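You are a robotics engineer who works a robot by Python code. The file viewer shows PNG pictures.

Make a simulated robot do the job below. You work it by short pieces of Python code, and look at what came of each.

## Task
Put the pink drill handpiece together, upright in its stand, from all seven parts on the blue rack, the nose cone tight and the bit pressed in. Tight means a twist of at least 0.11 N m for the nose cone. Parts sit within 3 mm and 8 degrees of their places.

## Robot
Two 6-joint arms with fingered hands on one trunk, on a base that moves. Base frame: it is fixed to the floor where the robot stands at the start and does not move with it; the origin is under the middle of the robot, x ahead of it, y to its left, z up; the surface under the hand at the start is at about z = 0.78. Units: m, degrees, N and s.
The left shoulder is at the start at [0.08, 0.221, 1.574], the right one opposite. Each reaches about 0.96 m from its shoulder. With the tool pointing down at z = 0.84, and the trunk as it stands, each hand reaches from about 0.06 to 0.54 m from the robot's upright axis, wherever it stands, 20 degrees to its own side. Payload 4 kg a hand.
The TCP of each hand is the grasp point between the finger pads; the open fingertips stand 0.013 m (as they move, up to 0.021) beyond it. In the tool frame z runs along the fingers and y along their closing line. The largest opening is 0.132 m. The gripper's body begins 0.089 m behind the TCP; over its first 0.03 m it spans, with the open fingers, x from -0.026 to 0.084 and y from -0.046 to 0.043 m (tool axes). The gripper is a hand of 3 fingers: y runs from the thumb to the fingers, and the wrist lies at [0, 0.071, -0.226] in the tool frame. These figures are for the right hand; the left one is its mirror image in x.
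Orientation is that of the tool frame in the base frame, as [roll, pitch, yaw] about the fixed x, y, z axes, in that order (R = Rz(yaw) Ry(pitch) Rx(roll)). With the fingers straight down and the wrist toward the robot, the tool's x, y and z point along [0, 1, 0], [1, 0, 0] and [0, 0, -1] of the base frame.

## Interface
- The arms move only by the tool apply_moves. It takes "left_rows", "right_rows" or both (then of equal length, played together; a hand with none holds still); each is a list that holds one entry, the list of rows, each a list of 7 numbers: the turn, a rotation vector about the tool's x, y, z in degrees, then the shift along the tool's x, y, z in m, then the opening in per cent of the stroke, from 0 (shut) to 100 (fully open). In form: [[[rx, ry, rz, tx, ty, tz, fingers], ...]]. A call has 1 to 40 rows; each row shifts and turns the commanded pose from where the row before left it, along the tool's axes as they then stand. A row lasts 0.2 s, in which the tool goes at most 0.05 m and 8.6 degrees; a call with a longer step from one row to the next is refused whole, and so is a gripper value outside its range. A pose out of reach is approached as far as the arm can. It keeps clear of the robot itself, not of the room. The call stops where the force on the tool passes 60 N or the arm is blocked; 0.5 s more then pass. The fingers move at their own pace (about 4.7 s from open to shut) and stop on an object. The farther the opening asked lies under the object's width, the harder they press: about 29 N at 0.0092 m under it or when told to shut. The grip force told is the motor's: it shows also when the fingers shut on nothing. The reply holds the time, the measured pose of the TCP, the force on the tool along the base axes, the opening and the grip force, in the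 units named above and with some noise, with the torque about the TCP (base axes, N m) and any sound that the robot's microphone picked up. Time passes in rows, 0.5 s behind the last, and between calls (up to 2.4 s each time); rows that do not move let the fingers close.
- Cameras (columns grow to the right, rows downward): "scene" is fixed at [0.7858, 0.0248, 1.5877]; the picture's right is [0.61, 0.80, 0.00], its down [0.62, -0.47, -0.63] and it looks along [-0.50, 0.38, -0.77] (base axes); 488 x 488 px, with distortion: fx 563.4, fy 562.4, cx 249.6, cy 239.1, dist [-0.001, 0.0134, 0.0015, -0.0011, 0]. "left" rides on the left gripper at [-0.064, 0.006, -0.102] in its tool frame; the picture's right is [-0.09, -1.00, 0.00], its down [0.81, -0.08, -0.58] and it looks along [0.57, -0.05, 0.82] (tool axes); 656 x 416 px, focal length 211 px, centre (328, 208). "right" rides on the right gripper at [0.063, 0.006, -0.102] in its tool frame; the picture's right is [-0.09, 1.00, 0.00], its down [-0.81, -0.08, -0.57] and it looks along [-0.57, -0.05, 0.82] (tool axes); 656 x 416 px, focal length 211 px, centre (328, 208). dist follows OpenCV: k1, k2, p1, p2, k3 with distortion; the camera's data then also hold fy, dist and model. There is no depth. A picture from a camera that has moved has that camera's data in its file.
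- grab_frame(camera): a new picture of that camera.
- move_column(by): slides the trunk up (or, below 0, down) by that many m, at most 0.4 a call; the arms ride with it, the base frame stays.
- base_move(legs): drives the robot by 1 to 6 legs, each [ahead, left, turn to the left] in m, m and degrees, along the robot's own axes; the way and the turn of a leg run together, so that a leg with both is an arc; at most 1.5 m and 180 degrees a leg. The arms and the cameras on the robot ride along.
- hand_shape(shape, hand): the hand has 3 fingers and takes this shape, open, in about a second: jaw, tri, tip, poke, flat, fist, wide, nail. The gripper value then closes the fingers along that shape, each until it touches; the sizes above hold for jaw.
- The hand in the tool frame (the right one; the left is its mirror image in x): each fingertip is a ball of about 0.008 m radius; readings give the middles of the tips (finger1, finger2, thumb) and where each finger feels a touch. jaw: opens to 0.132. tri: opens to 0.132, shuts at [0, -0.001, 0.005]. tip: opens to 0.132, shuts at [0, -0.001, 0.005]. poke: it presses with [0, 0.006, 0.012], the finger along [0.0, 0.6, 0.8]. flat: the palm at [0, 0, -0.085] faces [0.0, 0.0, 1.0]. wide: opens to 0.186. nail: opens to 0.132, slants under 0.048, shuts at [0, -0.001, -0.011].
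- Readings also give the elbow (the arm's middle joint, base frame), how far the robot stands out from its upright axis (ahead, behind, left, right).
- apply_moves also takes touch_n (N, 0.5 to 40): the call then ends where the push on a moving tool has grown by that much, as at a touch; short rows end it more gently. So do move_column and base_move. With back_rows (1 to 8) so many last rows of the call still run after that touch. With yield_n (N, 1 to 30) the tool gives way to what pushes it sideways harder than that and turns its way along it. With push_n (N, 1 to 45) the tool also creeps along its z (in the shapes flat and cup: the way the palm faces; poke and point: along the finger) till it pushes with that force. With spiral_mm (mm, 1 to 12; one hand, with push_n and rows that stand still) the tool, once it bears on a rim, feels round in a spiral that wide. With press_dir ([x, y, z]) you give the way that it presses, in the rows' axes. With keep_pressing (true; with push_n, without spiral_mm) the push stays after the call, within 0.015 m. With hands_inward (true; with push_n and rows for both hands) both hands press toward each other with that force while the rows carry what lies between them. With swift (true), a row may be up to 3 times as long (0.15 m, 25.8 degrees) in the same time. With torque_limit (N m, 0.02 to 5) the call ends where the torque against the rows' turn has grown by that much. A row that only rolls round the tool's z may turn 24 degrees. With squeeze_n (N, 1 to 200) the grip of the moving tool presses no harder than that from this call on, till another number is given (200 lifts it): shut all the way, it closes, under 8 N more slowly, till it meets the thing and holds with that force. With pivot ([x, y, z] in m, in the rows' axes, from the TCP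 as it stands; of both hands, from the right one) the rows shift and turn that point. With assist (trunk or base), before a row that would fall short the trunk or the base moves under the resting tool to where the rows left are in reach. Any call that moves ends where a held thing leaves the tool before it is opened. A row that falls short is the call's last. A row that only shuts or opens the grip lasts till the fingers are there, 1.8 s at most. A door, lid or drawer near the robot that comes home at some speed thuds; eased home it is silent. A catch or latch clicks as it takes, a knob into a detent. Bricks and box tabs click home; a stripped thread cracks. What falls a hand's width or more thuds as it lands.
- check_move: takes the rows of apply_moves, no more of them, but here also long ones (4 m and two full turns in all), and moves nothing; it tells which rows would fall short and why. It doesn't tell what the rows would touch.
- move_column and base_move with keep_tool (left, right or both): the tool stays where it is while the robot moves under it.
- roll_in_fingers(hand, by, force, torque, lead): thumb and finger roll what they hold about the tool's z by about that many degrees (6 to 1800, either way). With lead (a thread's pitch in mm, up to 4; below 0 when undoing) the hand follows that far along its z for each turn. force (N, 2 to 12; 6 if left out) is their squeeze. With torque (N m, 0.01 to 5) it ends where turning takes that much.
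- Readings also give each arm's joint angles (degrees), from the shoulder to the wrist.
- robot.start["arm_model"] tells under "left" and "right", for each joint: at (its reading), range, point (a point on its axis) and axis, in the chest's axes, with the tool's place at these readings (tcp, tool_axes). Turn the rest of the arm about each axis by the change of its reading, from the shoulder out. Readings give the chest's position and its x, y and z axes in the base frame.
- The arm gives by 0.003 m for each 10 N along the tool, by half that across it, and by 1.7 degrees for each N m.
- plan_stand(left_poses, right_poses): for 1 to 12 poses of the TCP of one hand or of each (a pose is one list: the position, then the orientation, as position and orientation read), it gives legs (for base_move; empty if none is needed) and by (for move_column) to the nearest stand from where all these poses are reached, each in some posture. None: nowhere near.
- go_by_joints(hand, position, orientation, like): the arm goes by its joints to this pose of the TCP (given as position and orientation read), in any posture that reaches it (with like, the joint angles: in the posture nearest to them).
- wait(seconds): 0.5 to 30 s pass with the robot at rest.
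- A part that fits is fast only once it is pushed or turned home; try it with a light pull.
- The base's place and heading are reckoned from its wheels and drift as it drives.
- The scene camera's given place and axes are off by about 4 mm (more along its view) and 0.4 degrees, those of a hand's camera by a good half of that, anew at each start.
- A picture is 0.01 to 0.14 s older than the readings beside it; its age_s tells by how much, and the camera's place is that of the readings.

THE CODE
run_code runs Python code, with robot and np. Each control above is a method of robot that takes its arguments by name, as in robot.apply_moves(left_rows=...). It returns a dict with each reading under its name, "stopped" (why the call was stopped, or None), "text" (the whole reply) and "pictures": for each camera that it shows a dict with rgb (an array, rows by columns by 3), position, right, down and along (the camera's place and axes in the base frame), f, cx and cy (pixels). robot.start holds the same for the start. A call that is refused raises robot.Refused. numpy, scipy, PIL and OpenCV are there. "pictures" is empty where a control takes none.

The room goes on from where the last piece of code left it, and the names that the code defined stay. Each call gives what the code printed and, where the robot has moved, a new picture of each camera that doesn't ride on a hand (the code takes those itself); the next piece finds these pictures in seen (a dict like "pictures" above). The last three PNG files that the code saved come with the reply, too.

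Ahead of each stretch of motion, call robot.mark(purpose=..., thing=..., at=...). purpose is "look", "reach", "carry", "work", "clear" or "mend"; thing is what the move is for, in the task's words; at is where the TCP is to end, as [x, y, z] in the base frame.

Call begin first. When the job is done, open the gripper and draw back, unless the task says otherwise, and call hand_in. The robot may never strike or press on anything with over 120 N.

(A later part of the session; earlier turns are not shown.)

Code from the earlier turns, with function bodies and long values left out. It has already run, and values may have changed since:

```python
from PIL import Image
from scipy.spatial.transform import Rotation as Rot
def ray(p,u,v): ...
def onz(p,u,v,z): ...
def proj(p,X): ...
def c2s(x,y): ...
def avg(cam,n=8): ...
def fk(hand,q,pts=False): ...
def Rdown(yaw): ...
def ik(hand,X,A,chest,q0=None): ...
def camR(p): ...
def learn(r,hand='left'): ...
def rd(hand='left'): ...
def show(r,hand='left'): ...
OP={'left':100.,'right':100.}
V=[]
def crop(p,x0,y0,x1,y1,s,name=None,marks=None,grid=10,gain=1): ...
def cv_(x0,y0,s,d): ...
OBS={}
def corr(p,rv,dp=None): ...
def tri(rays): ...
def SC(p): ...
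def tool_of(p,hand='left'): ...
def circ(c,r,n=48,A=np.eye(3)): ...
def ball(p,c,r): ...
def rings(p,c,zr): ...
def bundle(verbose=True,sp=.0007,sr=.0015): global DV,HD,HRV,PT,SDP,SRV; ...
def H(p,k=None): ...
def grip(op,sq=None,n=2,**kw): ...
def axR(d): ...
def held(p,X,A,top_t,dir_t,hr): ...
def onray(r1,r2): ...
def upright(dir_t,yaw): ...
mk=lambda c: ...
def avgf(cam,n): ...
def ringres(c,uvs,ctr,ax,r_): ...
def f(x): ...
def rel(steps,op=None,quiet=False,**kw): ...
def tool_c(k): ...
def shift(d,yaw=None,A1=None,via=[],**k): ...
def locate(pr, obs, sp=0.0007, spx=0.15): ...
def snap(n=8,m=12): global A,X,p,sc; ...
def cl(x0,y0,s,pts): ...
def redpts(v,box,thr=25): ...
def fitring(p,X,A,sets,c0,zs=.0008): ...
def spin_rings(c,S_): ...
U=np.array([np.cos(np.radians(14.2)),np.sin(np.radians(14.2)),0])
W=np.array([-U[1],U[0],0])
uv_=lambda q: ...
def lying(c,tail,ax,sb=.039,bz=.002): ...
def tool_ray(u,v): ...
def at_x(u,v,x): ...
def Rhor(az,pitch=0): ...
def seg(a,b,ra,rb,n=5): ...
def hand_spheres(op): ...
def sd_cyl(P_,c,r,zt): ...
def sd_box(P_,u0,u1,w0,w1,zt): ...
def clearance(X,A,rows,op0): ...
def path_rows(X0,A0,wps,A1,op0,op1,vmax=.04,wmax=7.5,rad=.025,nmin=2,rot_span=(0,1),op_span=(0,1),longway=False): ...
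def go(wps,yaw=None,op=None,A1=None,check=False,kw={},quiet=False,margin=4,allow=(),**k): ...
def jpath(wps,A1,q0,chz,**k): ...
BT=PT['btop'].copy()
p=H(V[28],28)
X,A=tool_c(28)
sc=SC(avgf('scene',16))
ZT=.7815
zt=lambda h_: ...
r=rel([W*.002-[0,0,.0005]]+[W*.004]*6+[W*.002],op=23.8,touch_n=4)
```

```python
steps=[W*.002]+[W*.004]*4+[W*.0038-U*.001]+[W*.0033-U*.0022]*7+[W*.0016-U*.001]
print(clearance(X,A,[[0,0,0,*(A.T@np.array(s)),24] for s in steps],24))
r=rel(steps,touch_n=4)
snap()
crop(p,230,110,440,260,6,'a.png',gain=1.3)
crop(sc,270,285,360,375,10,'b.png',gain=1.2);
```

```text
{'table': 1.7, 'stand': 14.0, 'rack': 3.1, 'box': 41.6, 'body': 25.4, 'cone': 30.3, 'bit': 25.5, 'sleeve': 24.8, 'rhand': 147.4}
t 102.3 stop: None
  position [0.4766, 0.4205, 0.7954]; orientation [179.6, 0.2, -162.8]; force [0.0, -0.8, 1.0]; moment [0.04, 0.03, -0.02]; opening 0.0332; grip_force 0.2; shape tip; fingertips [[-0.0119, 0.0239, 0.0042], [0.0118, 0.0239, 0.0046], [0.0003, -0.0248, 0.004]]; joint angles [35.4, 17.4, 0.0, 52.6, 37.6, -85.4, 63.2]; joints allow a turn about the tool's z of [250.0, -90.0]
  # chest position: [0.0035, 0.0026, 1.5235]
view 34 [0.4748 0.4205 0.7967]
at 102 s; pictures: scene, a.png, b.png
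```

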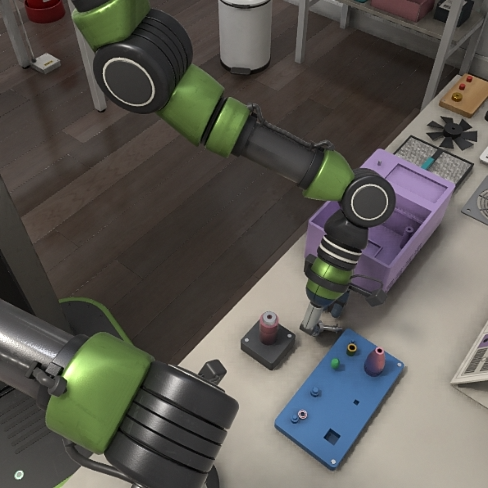

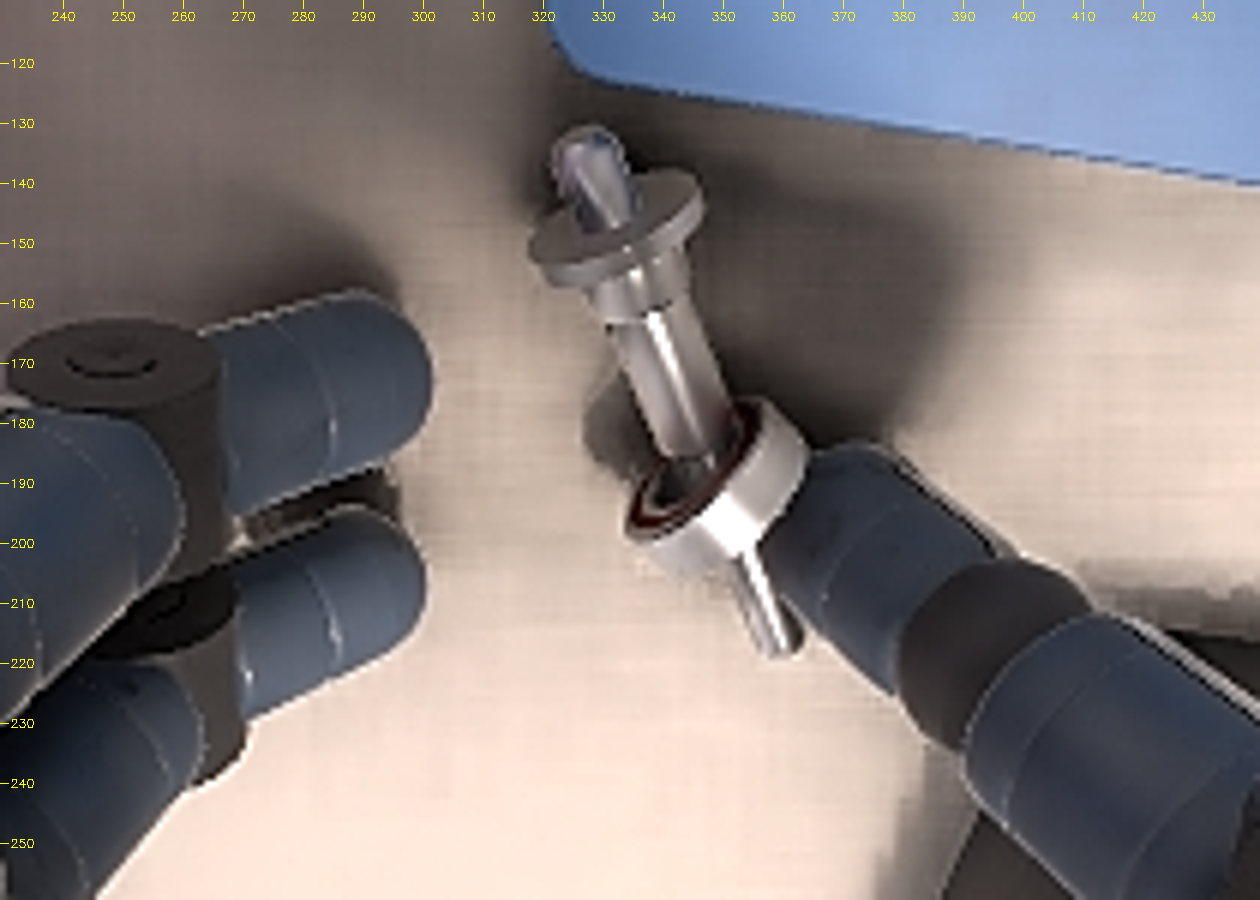

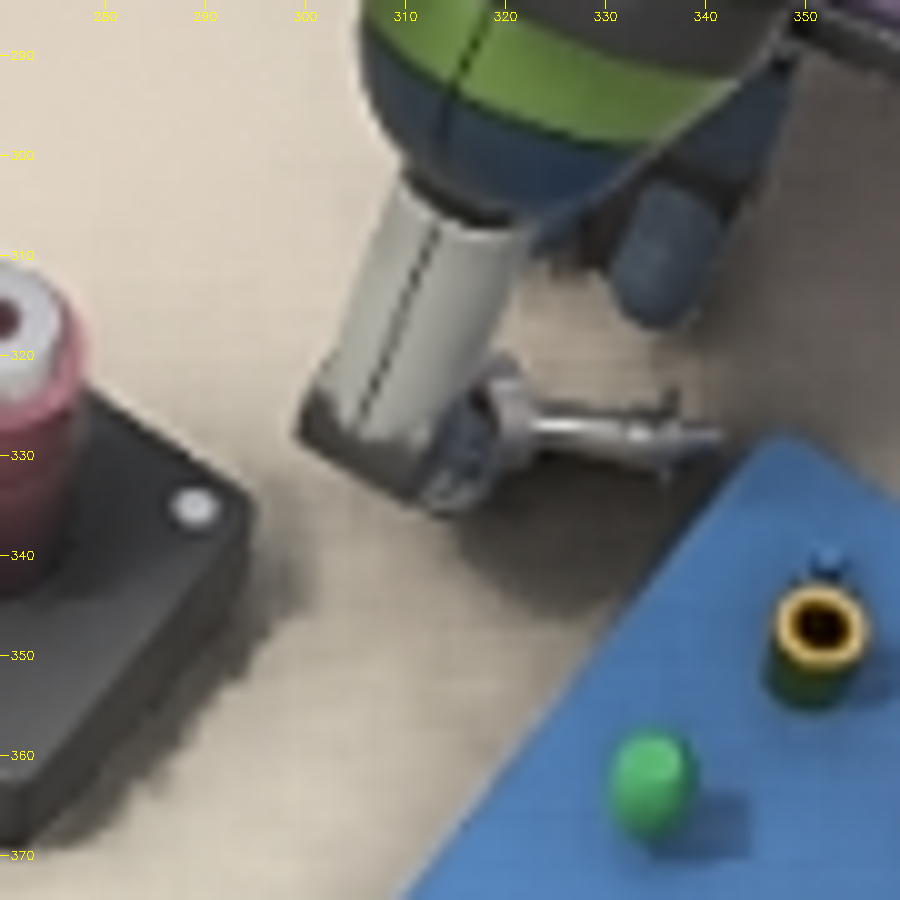

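```python
h=cv_(230,110,6,dict(tail=(586,156),tip=(782,643),fl=(616,218)))
tail=onz(p,*h['tail'],X[2]-.0145+.0082);tip=onz(p,*h['tip'],X[2]-.0145+.0068)
axw=(tip-tail)/np.linalg.norm(tip-tail);psi=np.degrees(np.arctan2(-axw[1],-axw[0]));print(tail,tip,np.linalg.norm(tip-tail),psi,uv_(tail),uv_(tip))
G=tail+axw*.036;print(G)
ch=np.array([.004,.002,1.524])
def Rhd(az): return Rhor(az)@np.diag([-1,-1,1])
def sweep(X0,A0,X1,A1,q):
    rv=Rot.from_matrix(A0.T@A1).as_rotvec()
    for k in np.linspace(0,1,7):
        q,e=ik('left',X0+(X1-X0)*k,A0@Rot.from_rotvec(rv*k).as_matrix(),ch,q); print('   ',round(k,2),q.round(0),round(e,4))
    print('  angle',np.degrees(np.linalg.norm(rv)))
for yaw in [psi,psi+180]:
    print(yaw,clearance(np.r_[G[:2],.796],Rdown(yaw),[[0,0,0,0,0,0,20]],20))
print('up');sweep(np.r_[G[:2],.83],Rdown(psi),BT+[0,0,.045],Rhor(10),[20,15,0,60,-30,-95,-60])
for az in [-70,-30,0]:
    print('down',az);sweep(np.r_[G[:2],.83],Rdown(psi+180),BT+[0,0,.045],Rhd(az),[35,12,0,60,40,-75,90])
```

```text
[0.5054 0.4347 0.7904] [0.4649 0.3945 0.789 ] 0.05713506991252792 44.76853536080892 [0.0778 0.0959 0.7904] [0.0286 0.0668 0.789 ]
[0.4799 0.4094 0.7895]
44.76853536080892 {'table': 1.7, 'stand': 13.4, 'rack': 5.7, 'box': 57.2, 'body': 18.8, 'cone': 51.3, 'bit': 23.2, 'sleeve': 21.9, 'rhand': 116.9}
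224.76853536080893 {'table': 1.7, 'stand': 25.4, 'rack': 15.8, 'box': 51.1, 'body': 36.9, 'cone': 62.4, 'bit': 28.8, 'sleeve': 34.2, 'rhand': 190.2}
up
    0.0 [ 17.  17.   0.  58. -35. -95. -59.] 0.0
    0.17 [  26.   14.    0.   66.  -14. -101.  -56.] 0.0
    0.33 [  35.   10.    0.   71.    7. -103.  -51.] 0.0
    0.5 [  44.    5.    0.   72.   28. -101.  -45.] 0.0
    0.67 [ 50.  -1.   0.  72.  48. -97. -40.] 0.0
    0.83 [ 52.  -8.   0.  69.  71. -89. -37.] 0.0
    1.0 [ 44. -14.   0.  67. 100. -77. -39.] 0.0
  angle 155.6066011992892
down -70
    0.0 [ 34.   9.   0.  69.  41. -75.  90.] 0.0
    0.17 [ 39.  13.   0.  64.  50. -80.  99.] 0.0
    0.33 [ 42.  16.   0.  56.  59. -83. 107.] 0.0
    0.5 [ 46.  19.   0.  47.  68. -85. 114.] 0.0
    0.67 [ 49.  20.   0.  38.  77. -85. 120.] 0.0
    0.83 [ 51.  21.   0.  30.  86. -85. 127.] 0.0
    1.0 [ 52.  18.   0.  27.  96. -84. 135.] 0.0
  angle 106.88928474656015
down -30
    0.0 [ 34.   9.   0.  69.  41. -75.  90.] 0.0
    0.17 [ 41.   9.   0.  68.  55. -76.  98.] 0.0
    0.33 [ 46.   8.   0.  65.  68. -75. 106.] 0.0
    0.5 [ 50.   5.   0.  63.  81. -73. 113.] 0.0
    0.67 [ 53.   1.   0.  61.  94. -68. 120.] 0.0
    0.83 [ 53.  -5.   0.  62. 109. -61. 126.] 0.0
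    1.0 [ 47. -12.   0.  65. 128. -51. 129.] 0.0
  angle 129.15049864165013
down 0
    0.0 [ 34.   9.   0.  69.  41. -75.  90.] 0.0
    0.17 [ 42.   6.   0.  71.  58. -72.  97.] 0.0
    0.33 [ 48.   1.   0.  70.  76. -68. 101.] 0.0
    0.5 [ 51.  -4.   0.  69.  95. -61. 104.] 0.0
    0.67 [ 50. -10.   0.  69. 118. -53. 103.] 0.0
    0.83 [ 39. -16.   0.  69. 156. -43.  91.] 0.0
    1.0 [ 41. -21.   0.  74. 164. -37. 103.] 0.0613
  angle 148.7573920900161
at 102 s; pictures: none, as the robot has not moved
```

```python
A2=Rdown(psi+180); g=G-A2@np.array([0,.002,0])
robot.mark(purpose='mend',thing='spindle',at=[g[0],g[1],.796])
X,A=rd()
r=go([X+A@np.array([0,-.003,0])+[0,0,.003],X+A@np.array([0,-.003,0])+[0,0,.03],(g[0],g[1],.826),(g[0],g[1],.819)],A1=A2,op=17,vmax=.008,rad=.008,rot_span=(.42,.95),op_span=(.5,1),margin=0)
snap()
Image.fromarray(V[-1]['rgb'].astype(np.uint8)).resize((1640,1040),Image.LANCZOS).save('c.png')
crop(p,250,100,410,240,8,'a.png',[proj(p,tail),proj(p,tip)],gain=1.3)
crop(sc,270,285,360,375,10,'b.png',gain=1.2);
```

```text
9 rows; clearance {'table': 3.0, 'stand': 16.1, 'rack': 23.9, 'box': 39.8, 'body': 35.3, 'bit': 35.1, 'sleeve': 39.1}
t 104.8 stop: None
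  position [0.4809, 0.4072, 0.8173]; orientation [-180.0, 0.1, -135.1]; force [-1.2, -0.1, 0.2]; moment [0.01, 0.02, 0.0]; opening 0.0232; grip_force 0.0; shape tip; fingertips [[-0.0116, 0.0195, 0.0044], [0.0127, 0.0194, 0.0051], [0.0001, -0.0198, 0.0048]]; joint angles [34.1, 8.9, 0.0, 68.1, 41.3, -73.0, 89.6]; joints allow a turn about the tool's z of [280.0, -60.0]
  # chest position: [0.0033, 0.0024, 1.5235]
view 35 [0.4818 0.4071 0.8183]
at 105 s; pictures: scene, c.png, a.png, b.png
```

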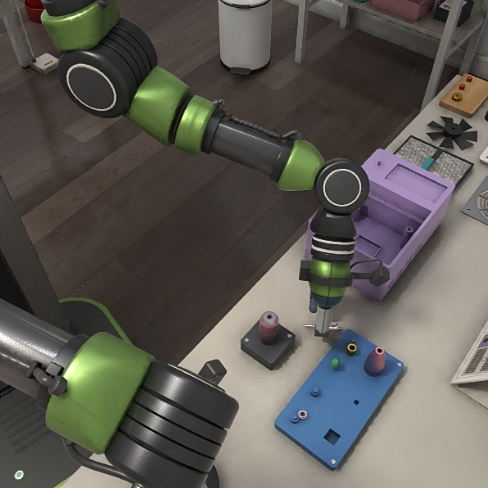

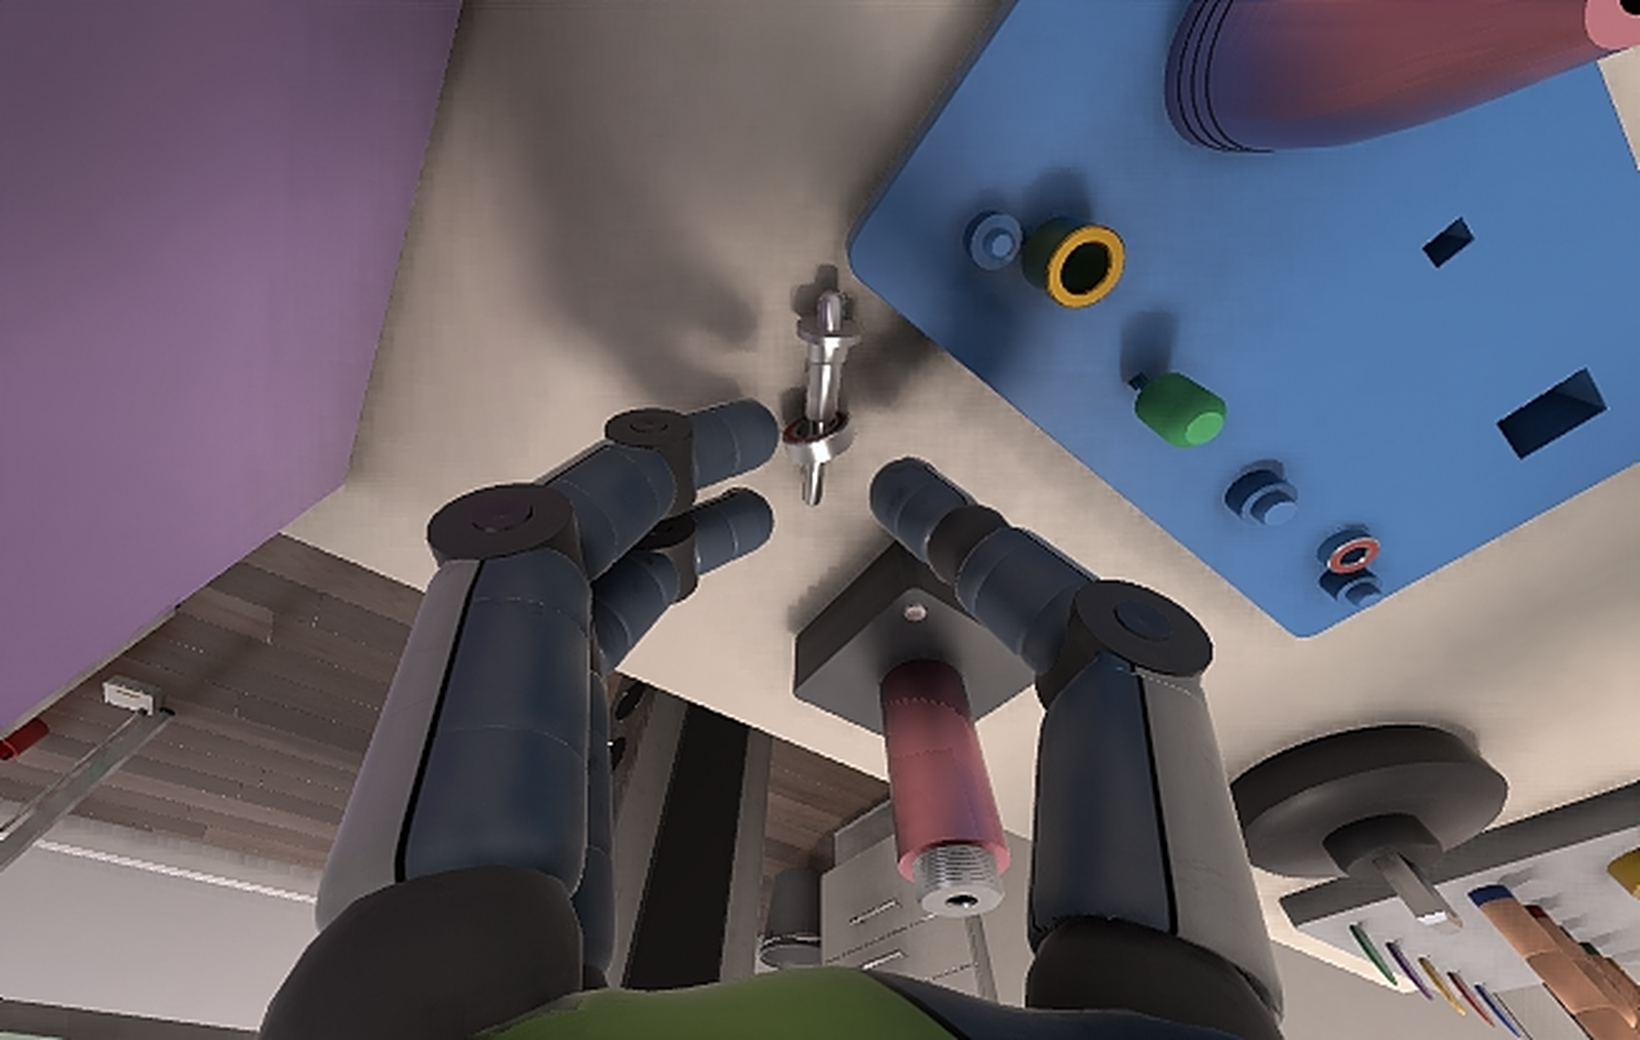

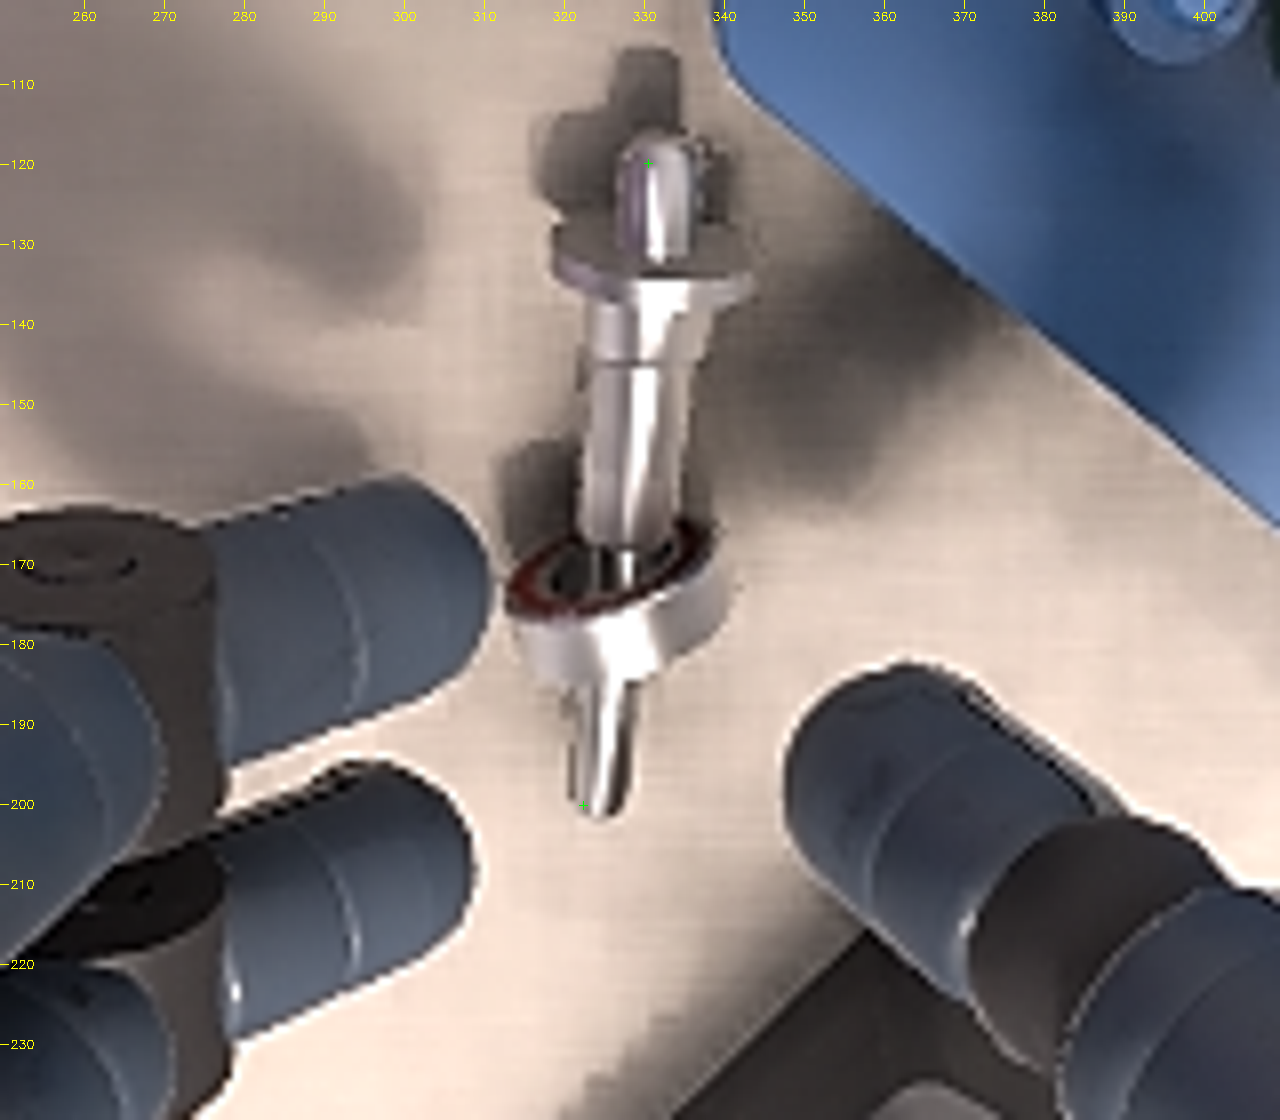

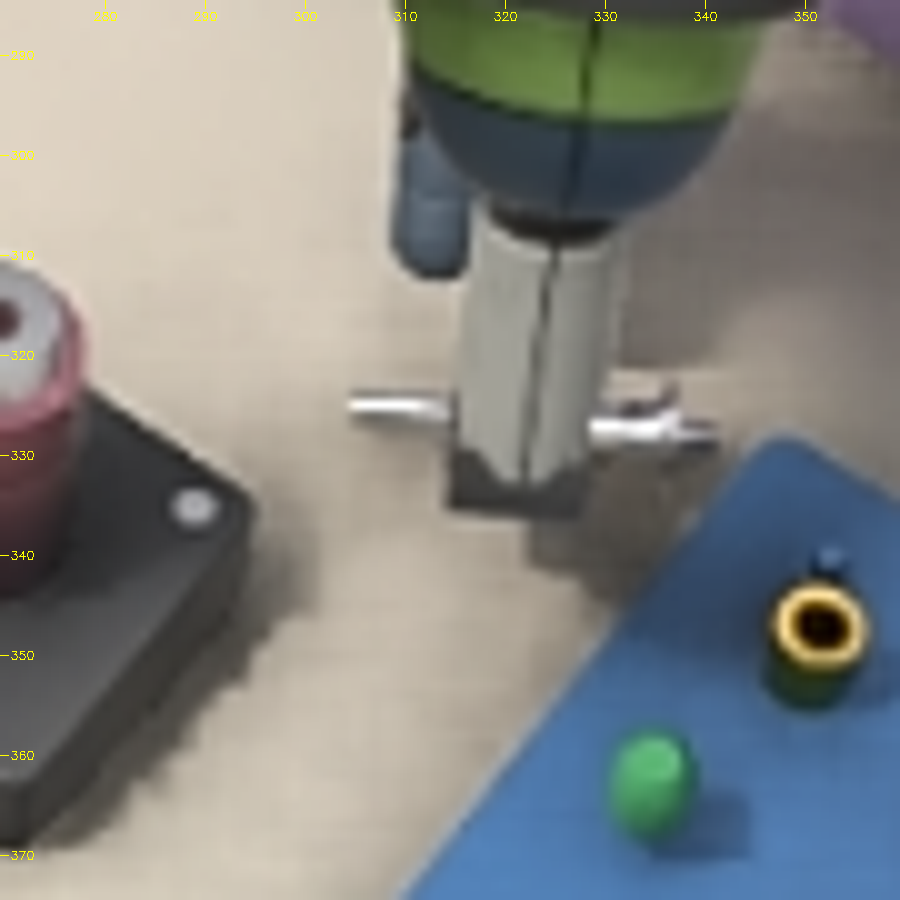

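```python
o=cv_(0,0,2.5,dict(sleeve=(1085,265),pegsl=(999,245),pegb=(1278,513),bs=(1355,554),sB=(915,612),btop=(962,901),bit=(1203,426)));OBS[35]=o
p,X,A=locate(V[35],o,sp=.001,spx=.3)
h=cv_(250,100,8,dict(tail=(660,152),tip=(598,800),bf=(609,570),sh=(628,527)))
T={k:A.T@(onz(p,*h[k],ZT+z_)-X) for k,z_ in dict(tail=.0082,tip=.0066,bf=.0095,sh=.0074).items()}
print(T,np.linalg.norm(T['tip']-T['tail']))
ex=T['bf'][0]+.0028+.0005; ey=T['sh'][1]-.0018; print(ex,ey)
d=A@np.array([ex,ey,0]); n=int((X[2]-.799)/.004)
r=rel([[d[0]/2,d[1]/2,-.002]]*2+[[0,0,-.004]]*(n-1)+[[0,0,-.0015]]*7,touch_n=2)
snap()
crop(p,250,120,410,260,8,'a.png',[proj(p,X+A@np.array(t)) for t in ([-.012,.002,.0065],[0,.002,.0065],[.012,.002,.0065])],gain=1.3)
crop(sc,270,285,360,375,10,'b.png',gain=1.2);
```

```text
shift [-0.9305 -0.4402 -0.7941] res [-0.1551  0.4485  0.7599 -1.0488  0.632   0.0953 -0.8961  0.59   -0.1253  0.2911 -1.3164 -0.857   0.6585  0.6722]
{'tail': array([-0.0371,  0.0021,  0.0278]), 'tip': array([0.0203, 0.0016, 0.0293]), 'bf': array([-0.0044,  0.0028,  0.0265]), 'sh': array([-0.0075,  0.0015,  0.0286])} 0.05739165110746763
-0.0011230100037381563 -0.0002717378369569627
t 107.8 stop: stopped in row 12 (left hand): the force on the tool changed by as much as was asked; the commanded pose now lies on the row's line, as far along as the tool got
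  position [0.483, 0.4086, 0.7953]; orientation [-180.0, 0.1, -135.1]; force [-0.1, 1.1, 1.6]; moment [0.01, -0.01, 0.02]; opening 0.0236; grip_force 0.1; shape tip; fingertips [[-0.0116, 0.0195, 0.0044], [0.0127, 0.0194, 0.0051], [0.0001, -0.0198, 0.0048]]; touch [None, None, [0.0008, -0.0217, 0.0145]]; joint angles [34.0, 10.9, 0.0, 61.3, 42.4, -69.4, 86.2]; joints allow a turn about the tool's z of [280.0, -60.0]
  # chest position: [0.0036, 0.0026, 1.5235]
  # stopped in row 12 (left hand): the force on the tool changed by as much as was asked; the commanded pose now lies on the row's line, as far along as the tool got
view 36 [0.483  0.4077 0.7946]
at 108 s; pictures: scene, a.png, b.png
```

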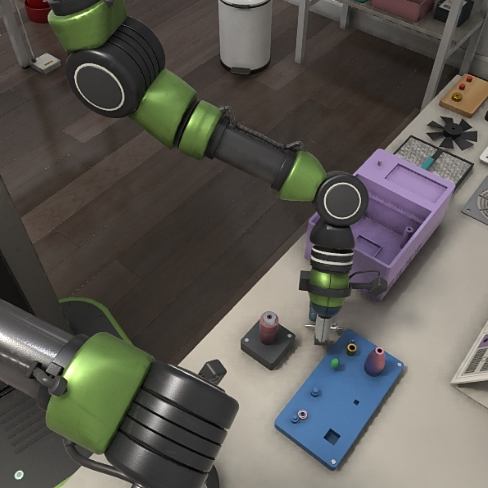

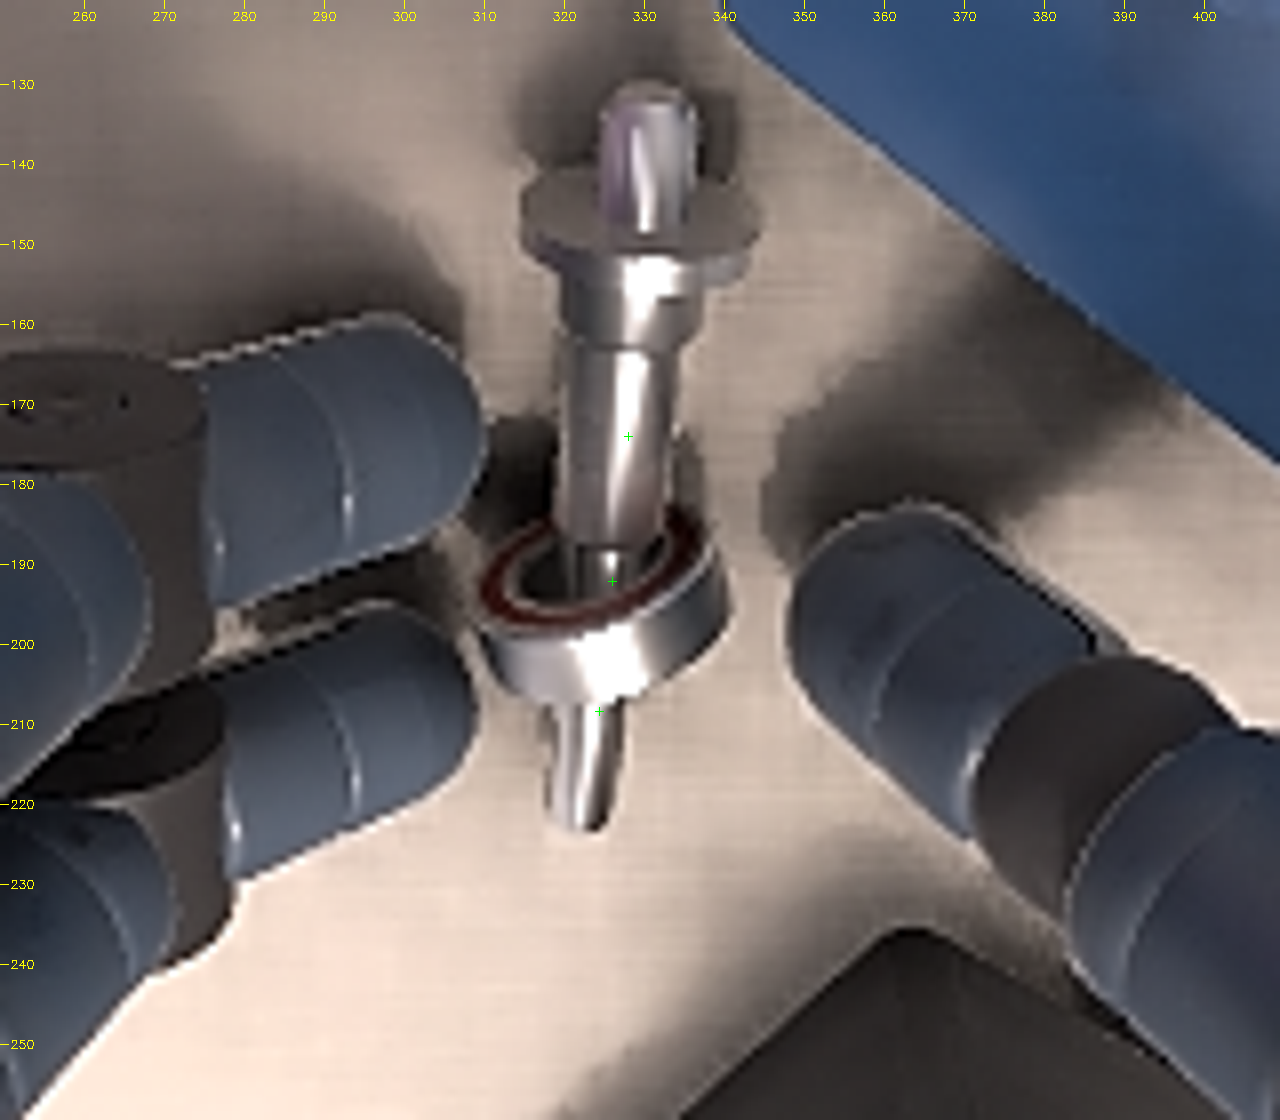

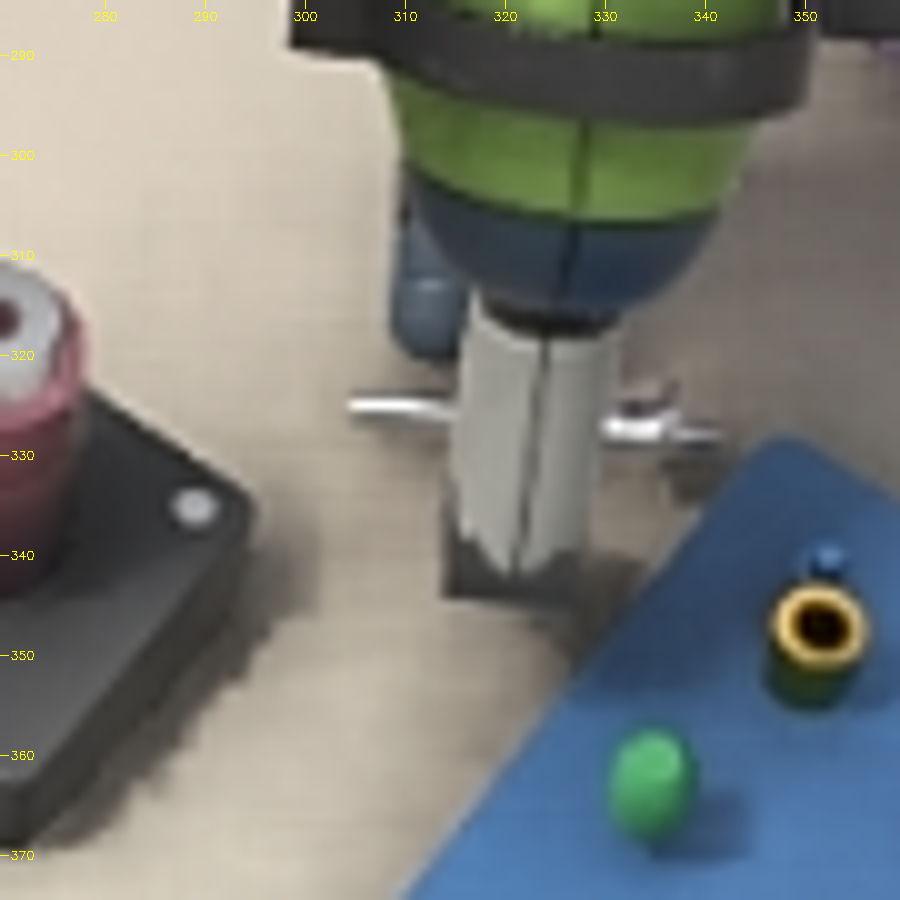

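```python
r=grip(0,6,4)
snap()
crop(p,270,120,390,250,9,'a.png',[proj(p,X+A@np.array(t)) for t in ([-.012,.002,.0065],[0,.002,.0065],[.012,.002,.0065])],gain=1.3);
```

```text
t 109.8 stop: None
  position [0.4827, 0.4083, 0.7955]; orientation [-180.0, 0.1, -135.1]; force [0.3, 0.8, 1.1]; mean force [0.14, -0.18, 1.25]; moment [0.0, 0.03, -0.03]; opening 0.0085; grip_force 4.1; shape tip; fingertips [[-0.0126, 0.0118, 0.0044], [0.0122, 0.0112, 0.0052], [0.0007, -0.0131, 0.0048]]; touch [[-0.0093, 0.006, 0.0052], [0.0108, 0.0041, 0.0051], [0.0002, -0.0061, 0.005]]; joint angles [34.0, 10.9, 0.0, 61.4, 42.4, -69.4, 86.3]; joints allow a turn about the tool's z of [280.0, -60.0]
  # chest position: [0.0032, 0.0022, 1.5235]
view 37 [0.4827 0.4074 0.7948]
at 110 s; pictures: scene, a.png
```

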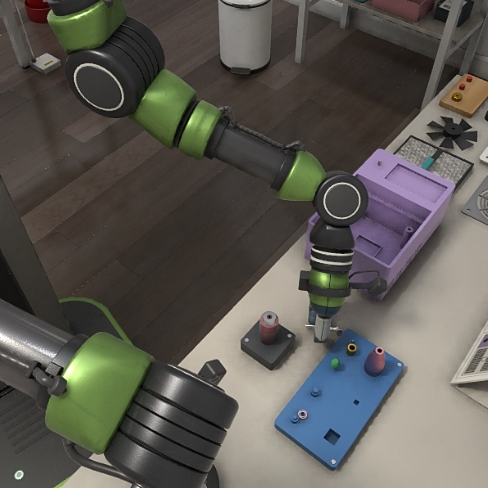

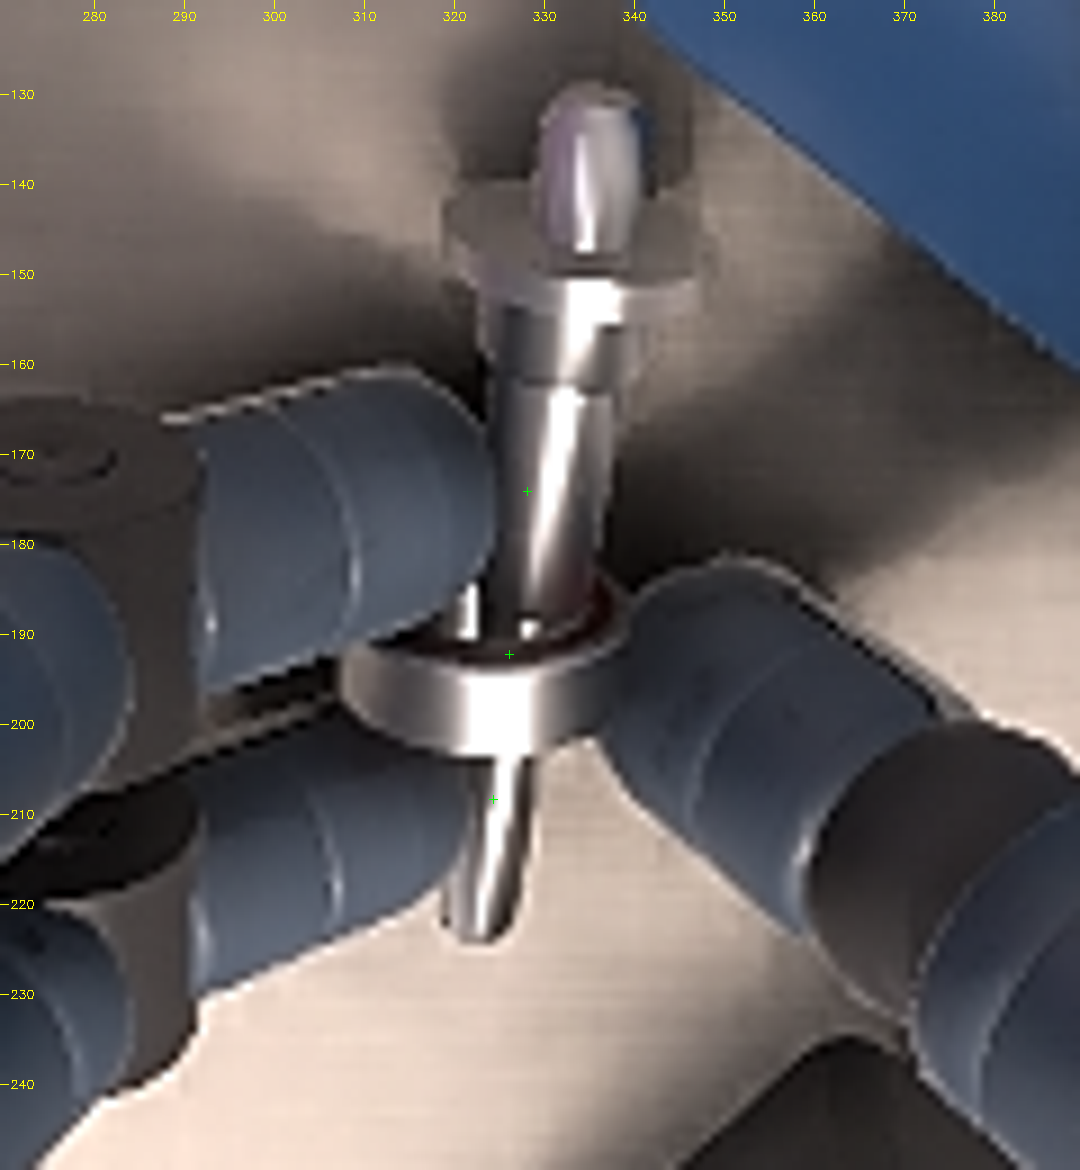

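```python
robot.mark(purpose='mend',thing='spindle',at=[BT[0],BT[1],.898])
r=rel([[0,0,.003],[0,0,.006],[0,0,.007],[0,0,.004]])
snap()
crop(p,270,120,390,250,8,'a.png',[proj(p,X+A@np.array(t)) for t in ([-.012,.002,.0065],[0,.002,.0065],[.012,.002,.0065])],gain=1.3);
for az in [-40,-30,-20]:
    A1=Rhd(az); tgt=BT+[0,0,.014]-A1@np.array([-.037,.0,.0055])
    go([(X[0]-.005,X[1]-.015,.90),tgt+[0,.005,.01],tgt],A1=A1,vmax=.012,wmax=6,rot_span=(.2,.92),check=True)
```

```text
t 111.0 stop: stopped in row 4 (left hand): the held thing left the tool; the commanded pose is now the measured one
  position [0.4817, 0.409, 0.8127]; orientation [-180.0, 0.1, -135.1]; force [-0.5, 0.3, -0.1]; moment [0.01, -0.01, -0.01]; opening 0.0013; grip_force 0.1; shape tip; fingertips [[-0.0115, 0.0052, 0.0057], [0.0126, 0.008, 0.0045], [0.0001, -0.0095, 0.0033]]; joint angles [34.1, 9.4, 0.0, 66.8, 41.5, -72.3, 88.9]; joints allow a turn about the tool's z of [280.0, -60.0]
  # chest position: [0.0033, 0.0024, 1.5235]
  # stopped in row 4 (left hand): the held thing left the tool; the commanded pose is now the measured one
view 38 [0.4819 0.4071 0.8144]
31 rows; clearance {'table': 20.7, 'stand': 30.6, 'rack': 25.7, 'box': 9.5, 'body': 30.8, 'bit': 37.3, 'sleeve': 39.4}
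every row is in reach
left fingertips at the last pose, as now bent (base frame): [[0.449, 0.32, 0.907], [0.448, 0.318, 0.931], [0.457, 0.333, 0.919]]
32 rows; clearance {'table': 20.6, 'stand': 30.6, 'rack': 25.7, 'box': 11.3, 'body': 29.8, 'bit': 37.3, 'sleeve': 39.4}
every row is in reach
left fingertips at the last pose, as now bent (base frame): [[0.45, 0.32, 0.908], [0.449, 0.318, 0.932], [0.455, 0.334, 0.92]]
34 rows; clearance {'table': 20.6, 'stand': 30.6, 'rack': 25.7, 'box': 13.8, 'body': 28.4, 'bit': 37.3, 'sleeve': 39.4}
every row is in reach
left fingertips at the last pose, as now bent (base frame): [[0.451, 0.319, 0.907], [0.45, 0.317, 0.931], [0.454, 0.334, 0.919]]
at 111 s; pictures: scene, a.png
```

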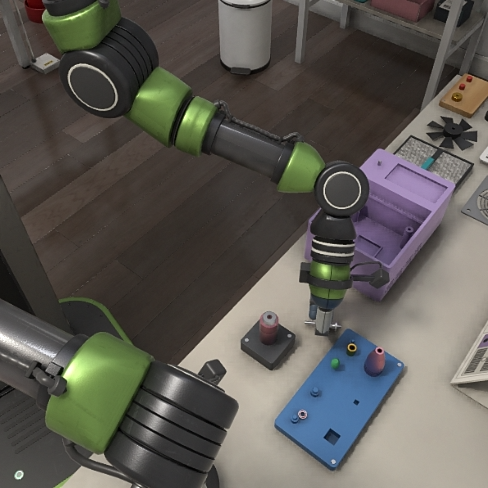

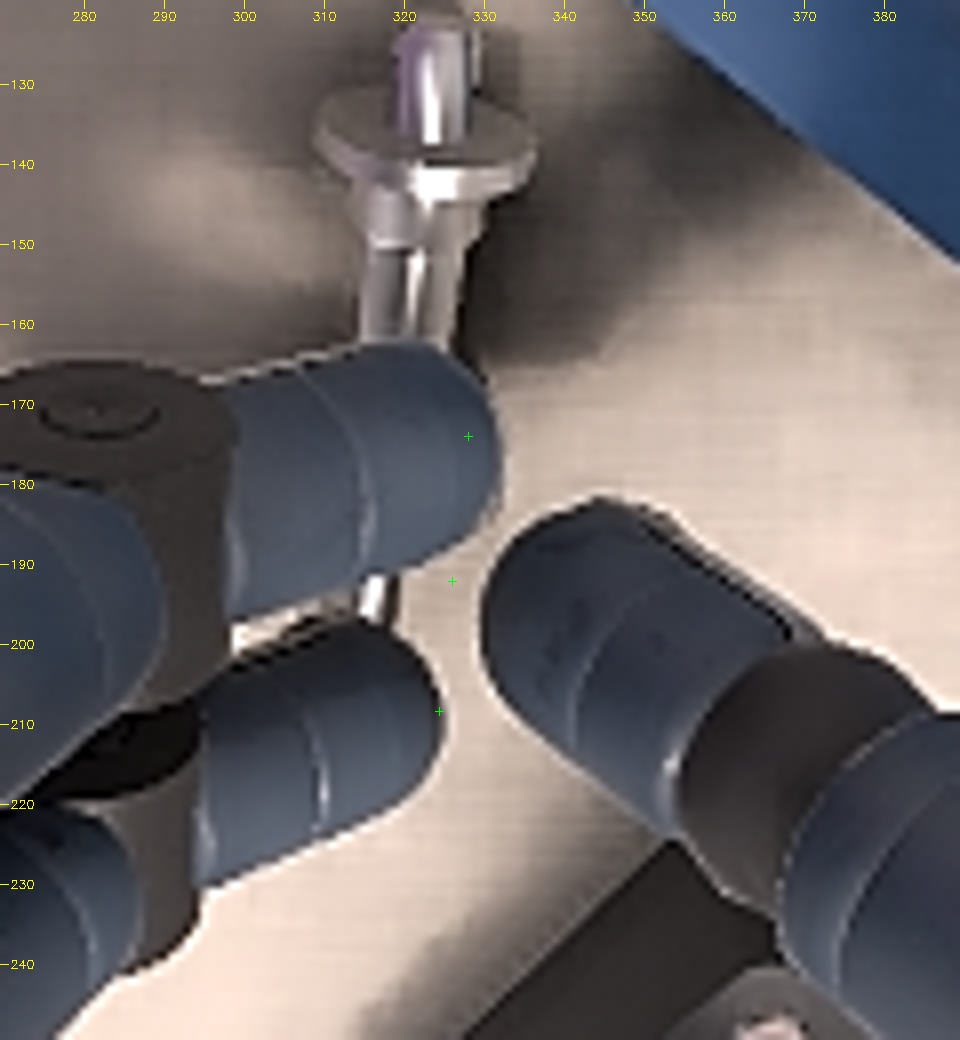

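```python
d=A@np.array([0,.004,0])
r=rel([d/2,d/2,[0,0,0],[0,0,0]],op=17)
snap()
crop(p,250,100,410,240,8,'a.png',gain=1.3)
crop(p,375,80,565,260,6,'b.png',[proj(p,PT[k]) for k in ['sleeve','pegsl','pegb','bs','bit']],gain=1.3);
```

```text
t 111.9 stop: None
  position [0.479, 0.4132, 0.8141]; orientation [-180.0, 0.1, -135.1]; force [-0.2, -0.1, -0.6]; mean force [-0.07, -0.25, -0.21]; moment [-0.02, 0.0, 0.02]; opening 0.0207; grip_force 0.1; shape tip; fingertips [[-0.0122, 0.0195, 0.0056], [0.0114, 0.0195, 0.0056], [-0.0005, -0.0196, 0.0053]]; joint angles [34.7, 9.3, 0.0, 66.9, 41.5, -72.7, 88.5]; joints allow a turn about the tool's z of [280.0, -60.0]
  # chest position: [0.0033, 0.0024, 1.5235]
view 39 [0.4793 0.4094 0.8147]
at 112 s; pictures: scene, a.png, b.png
```

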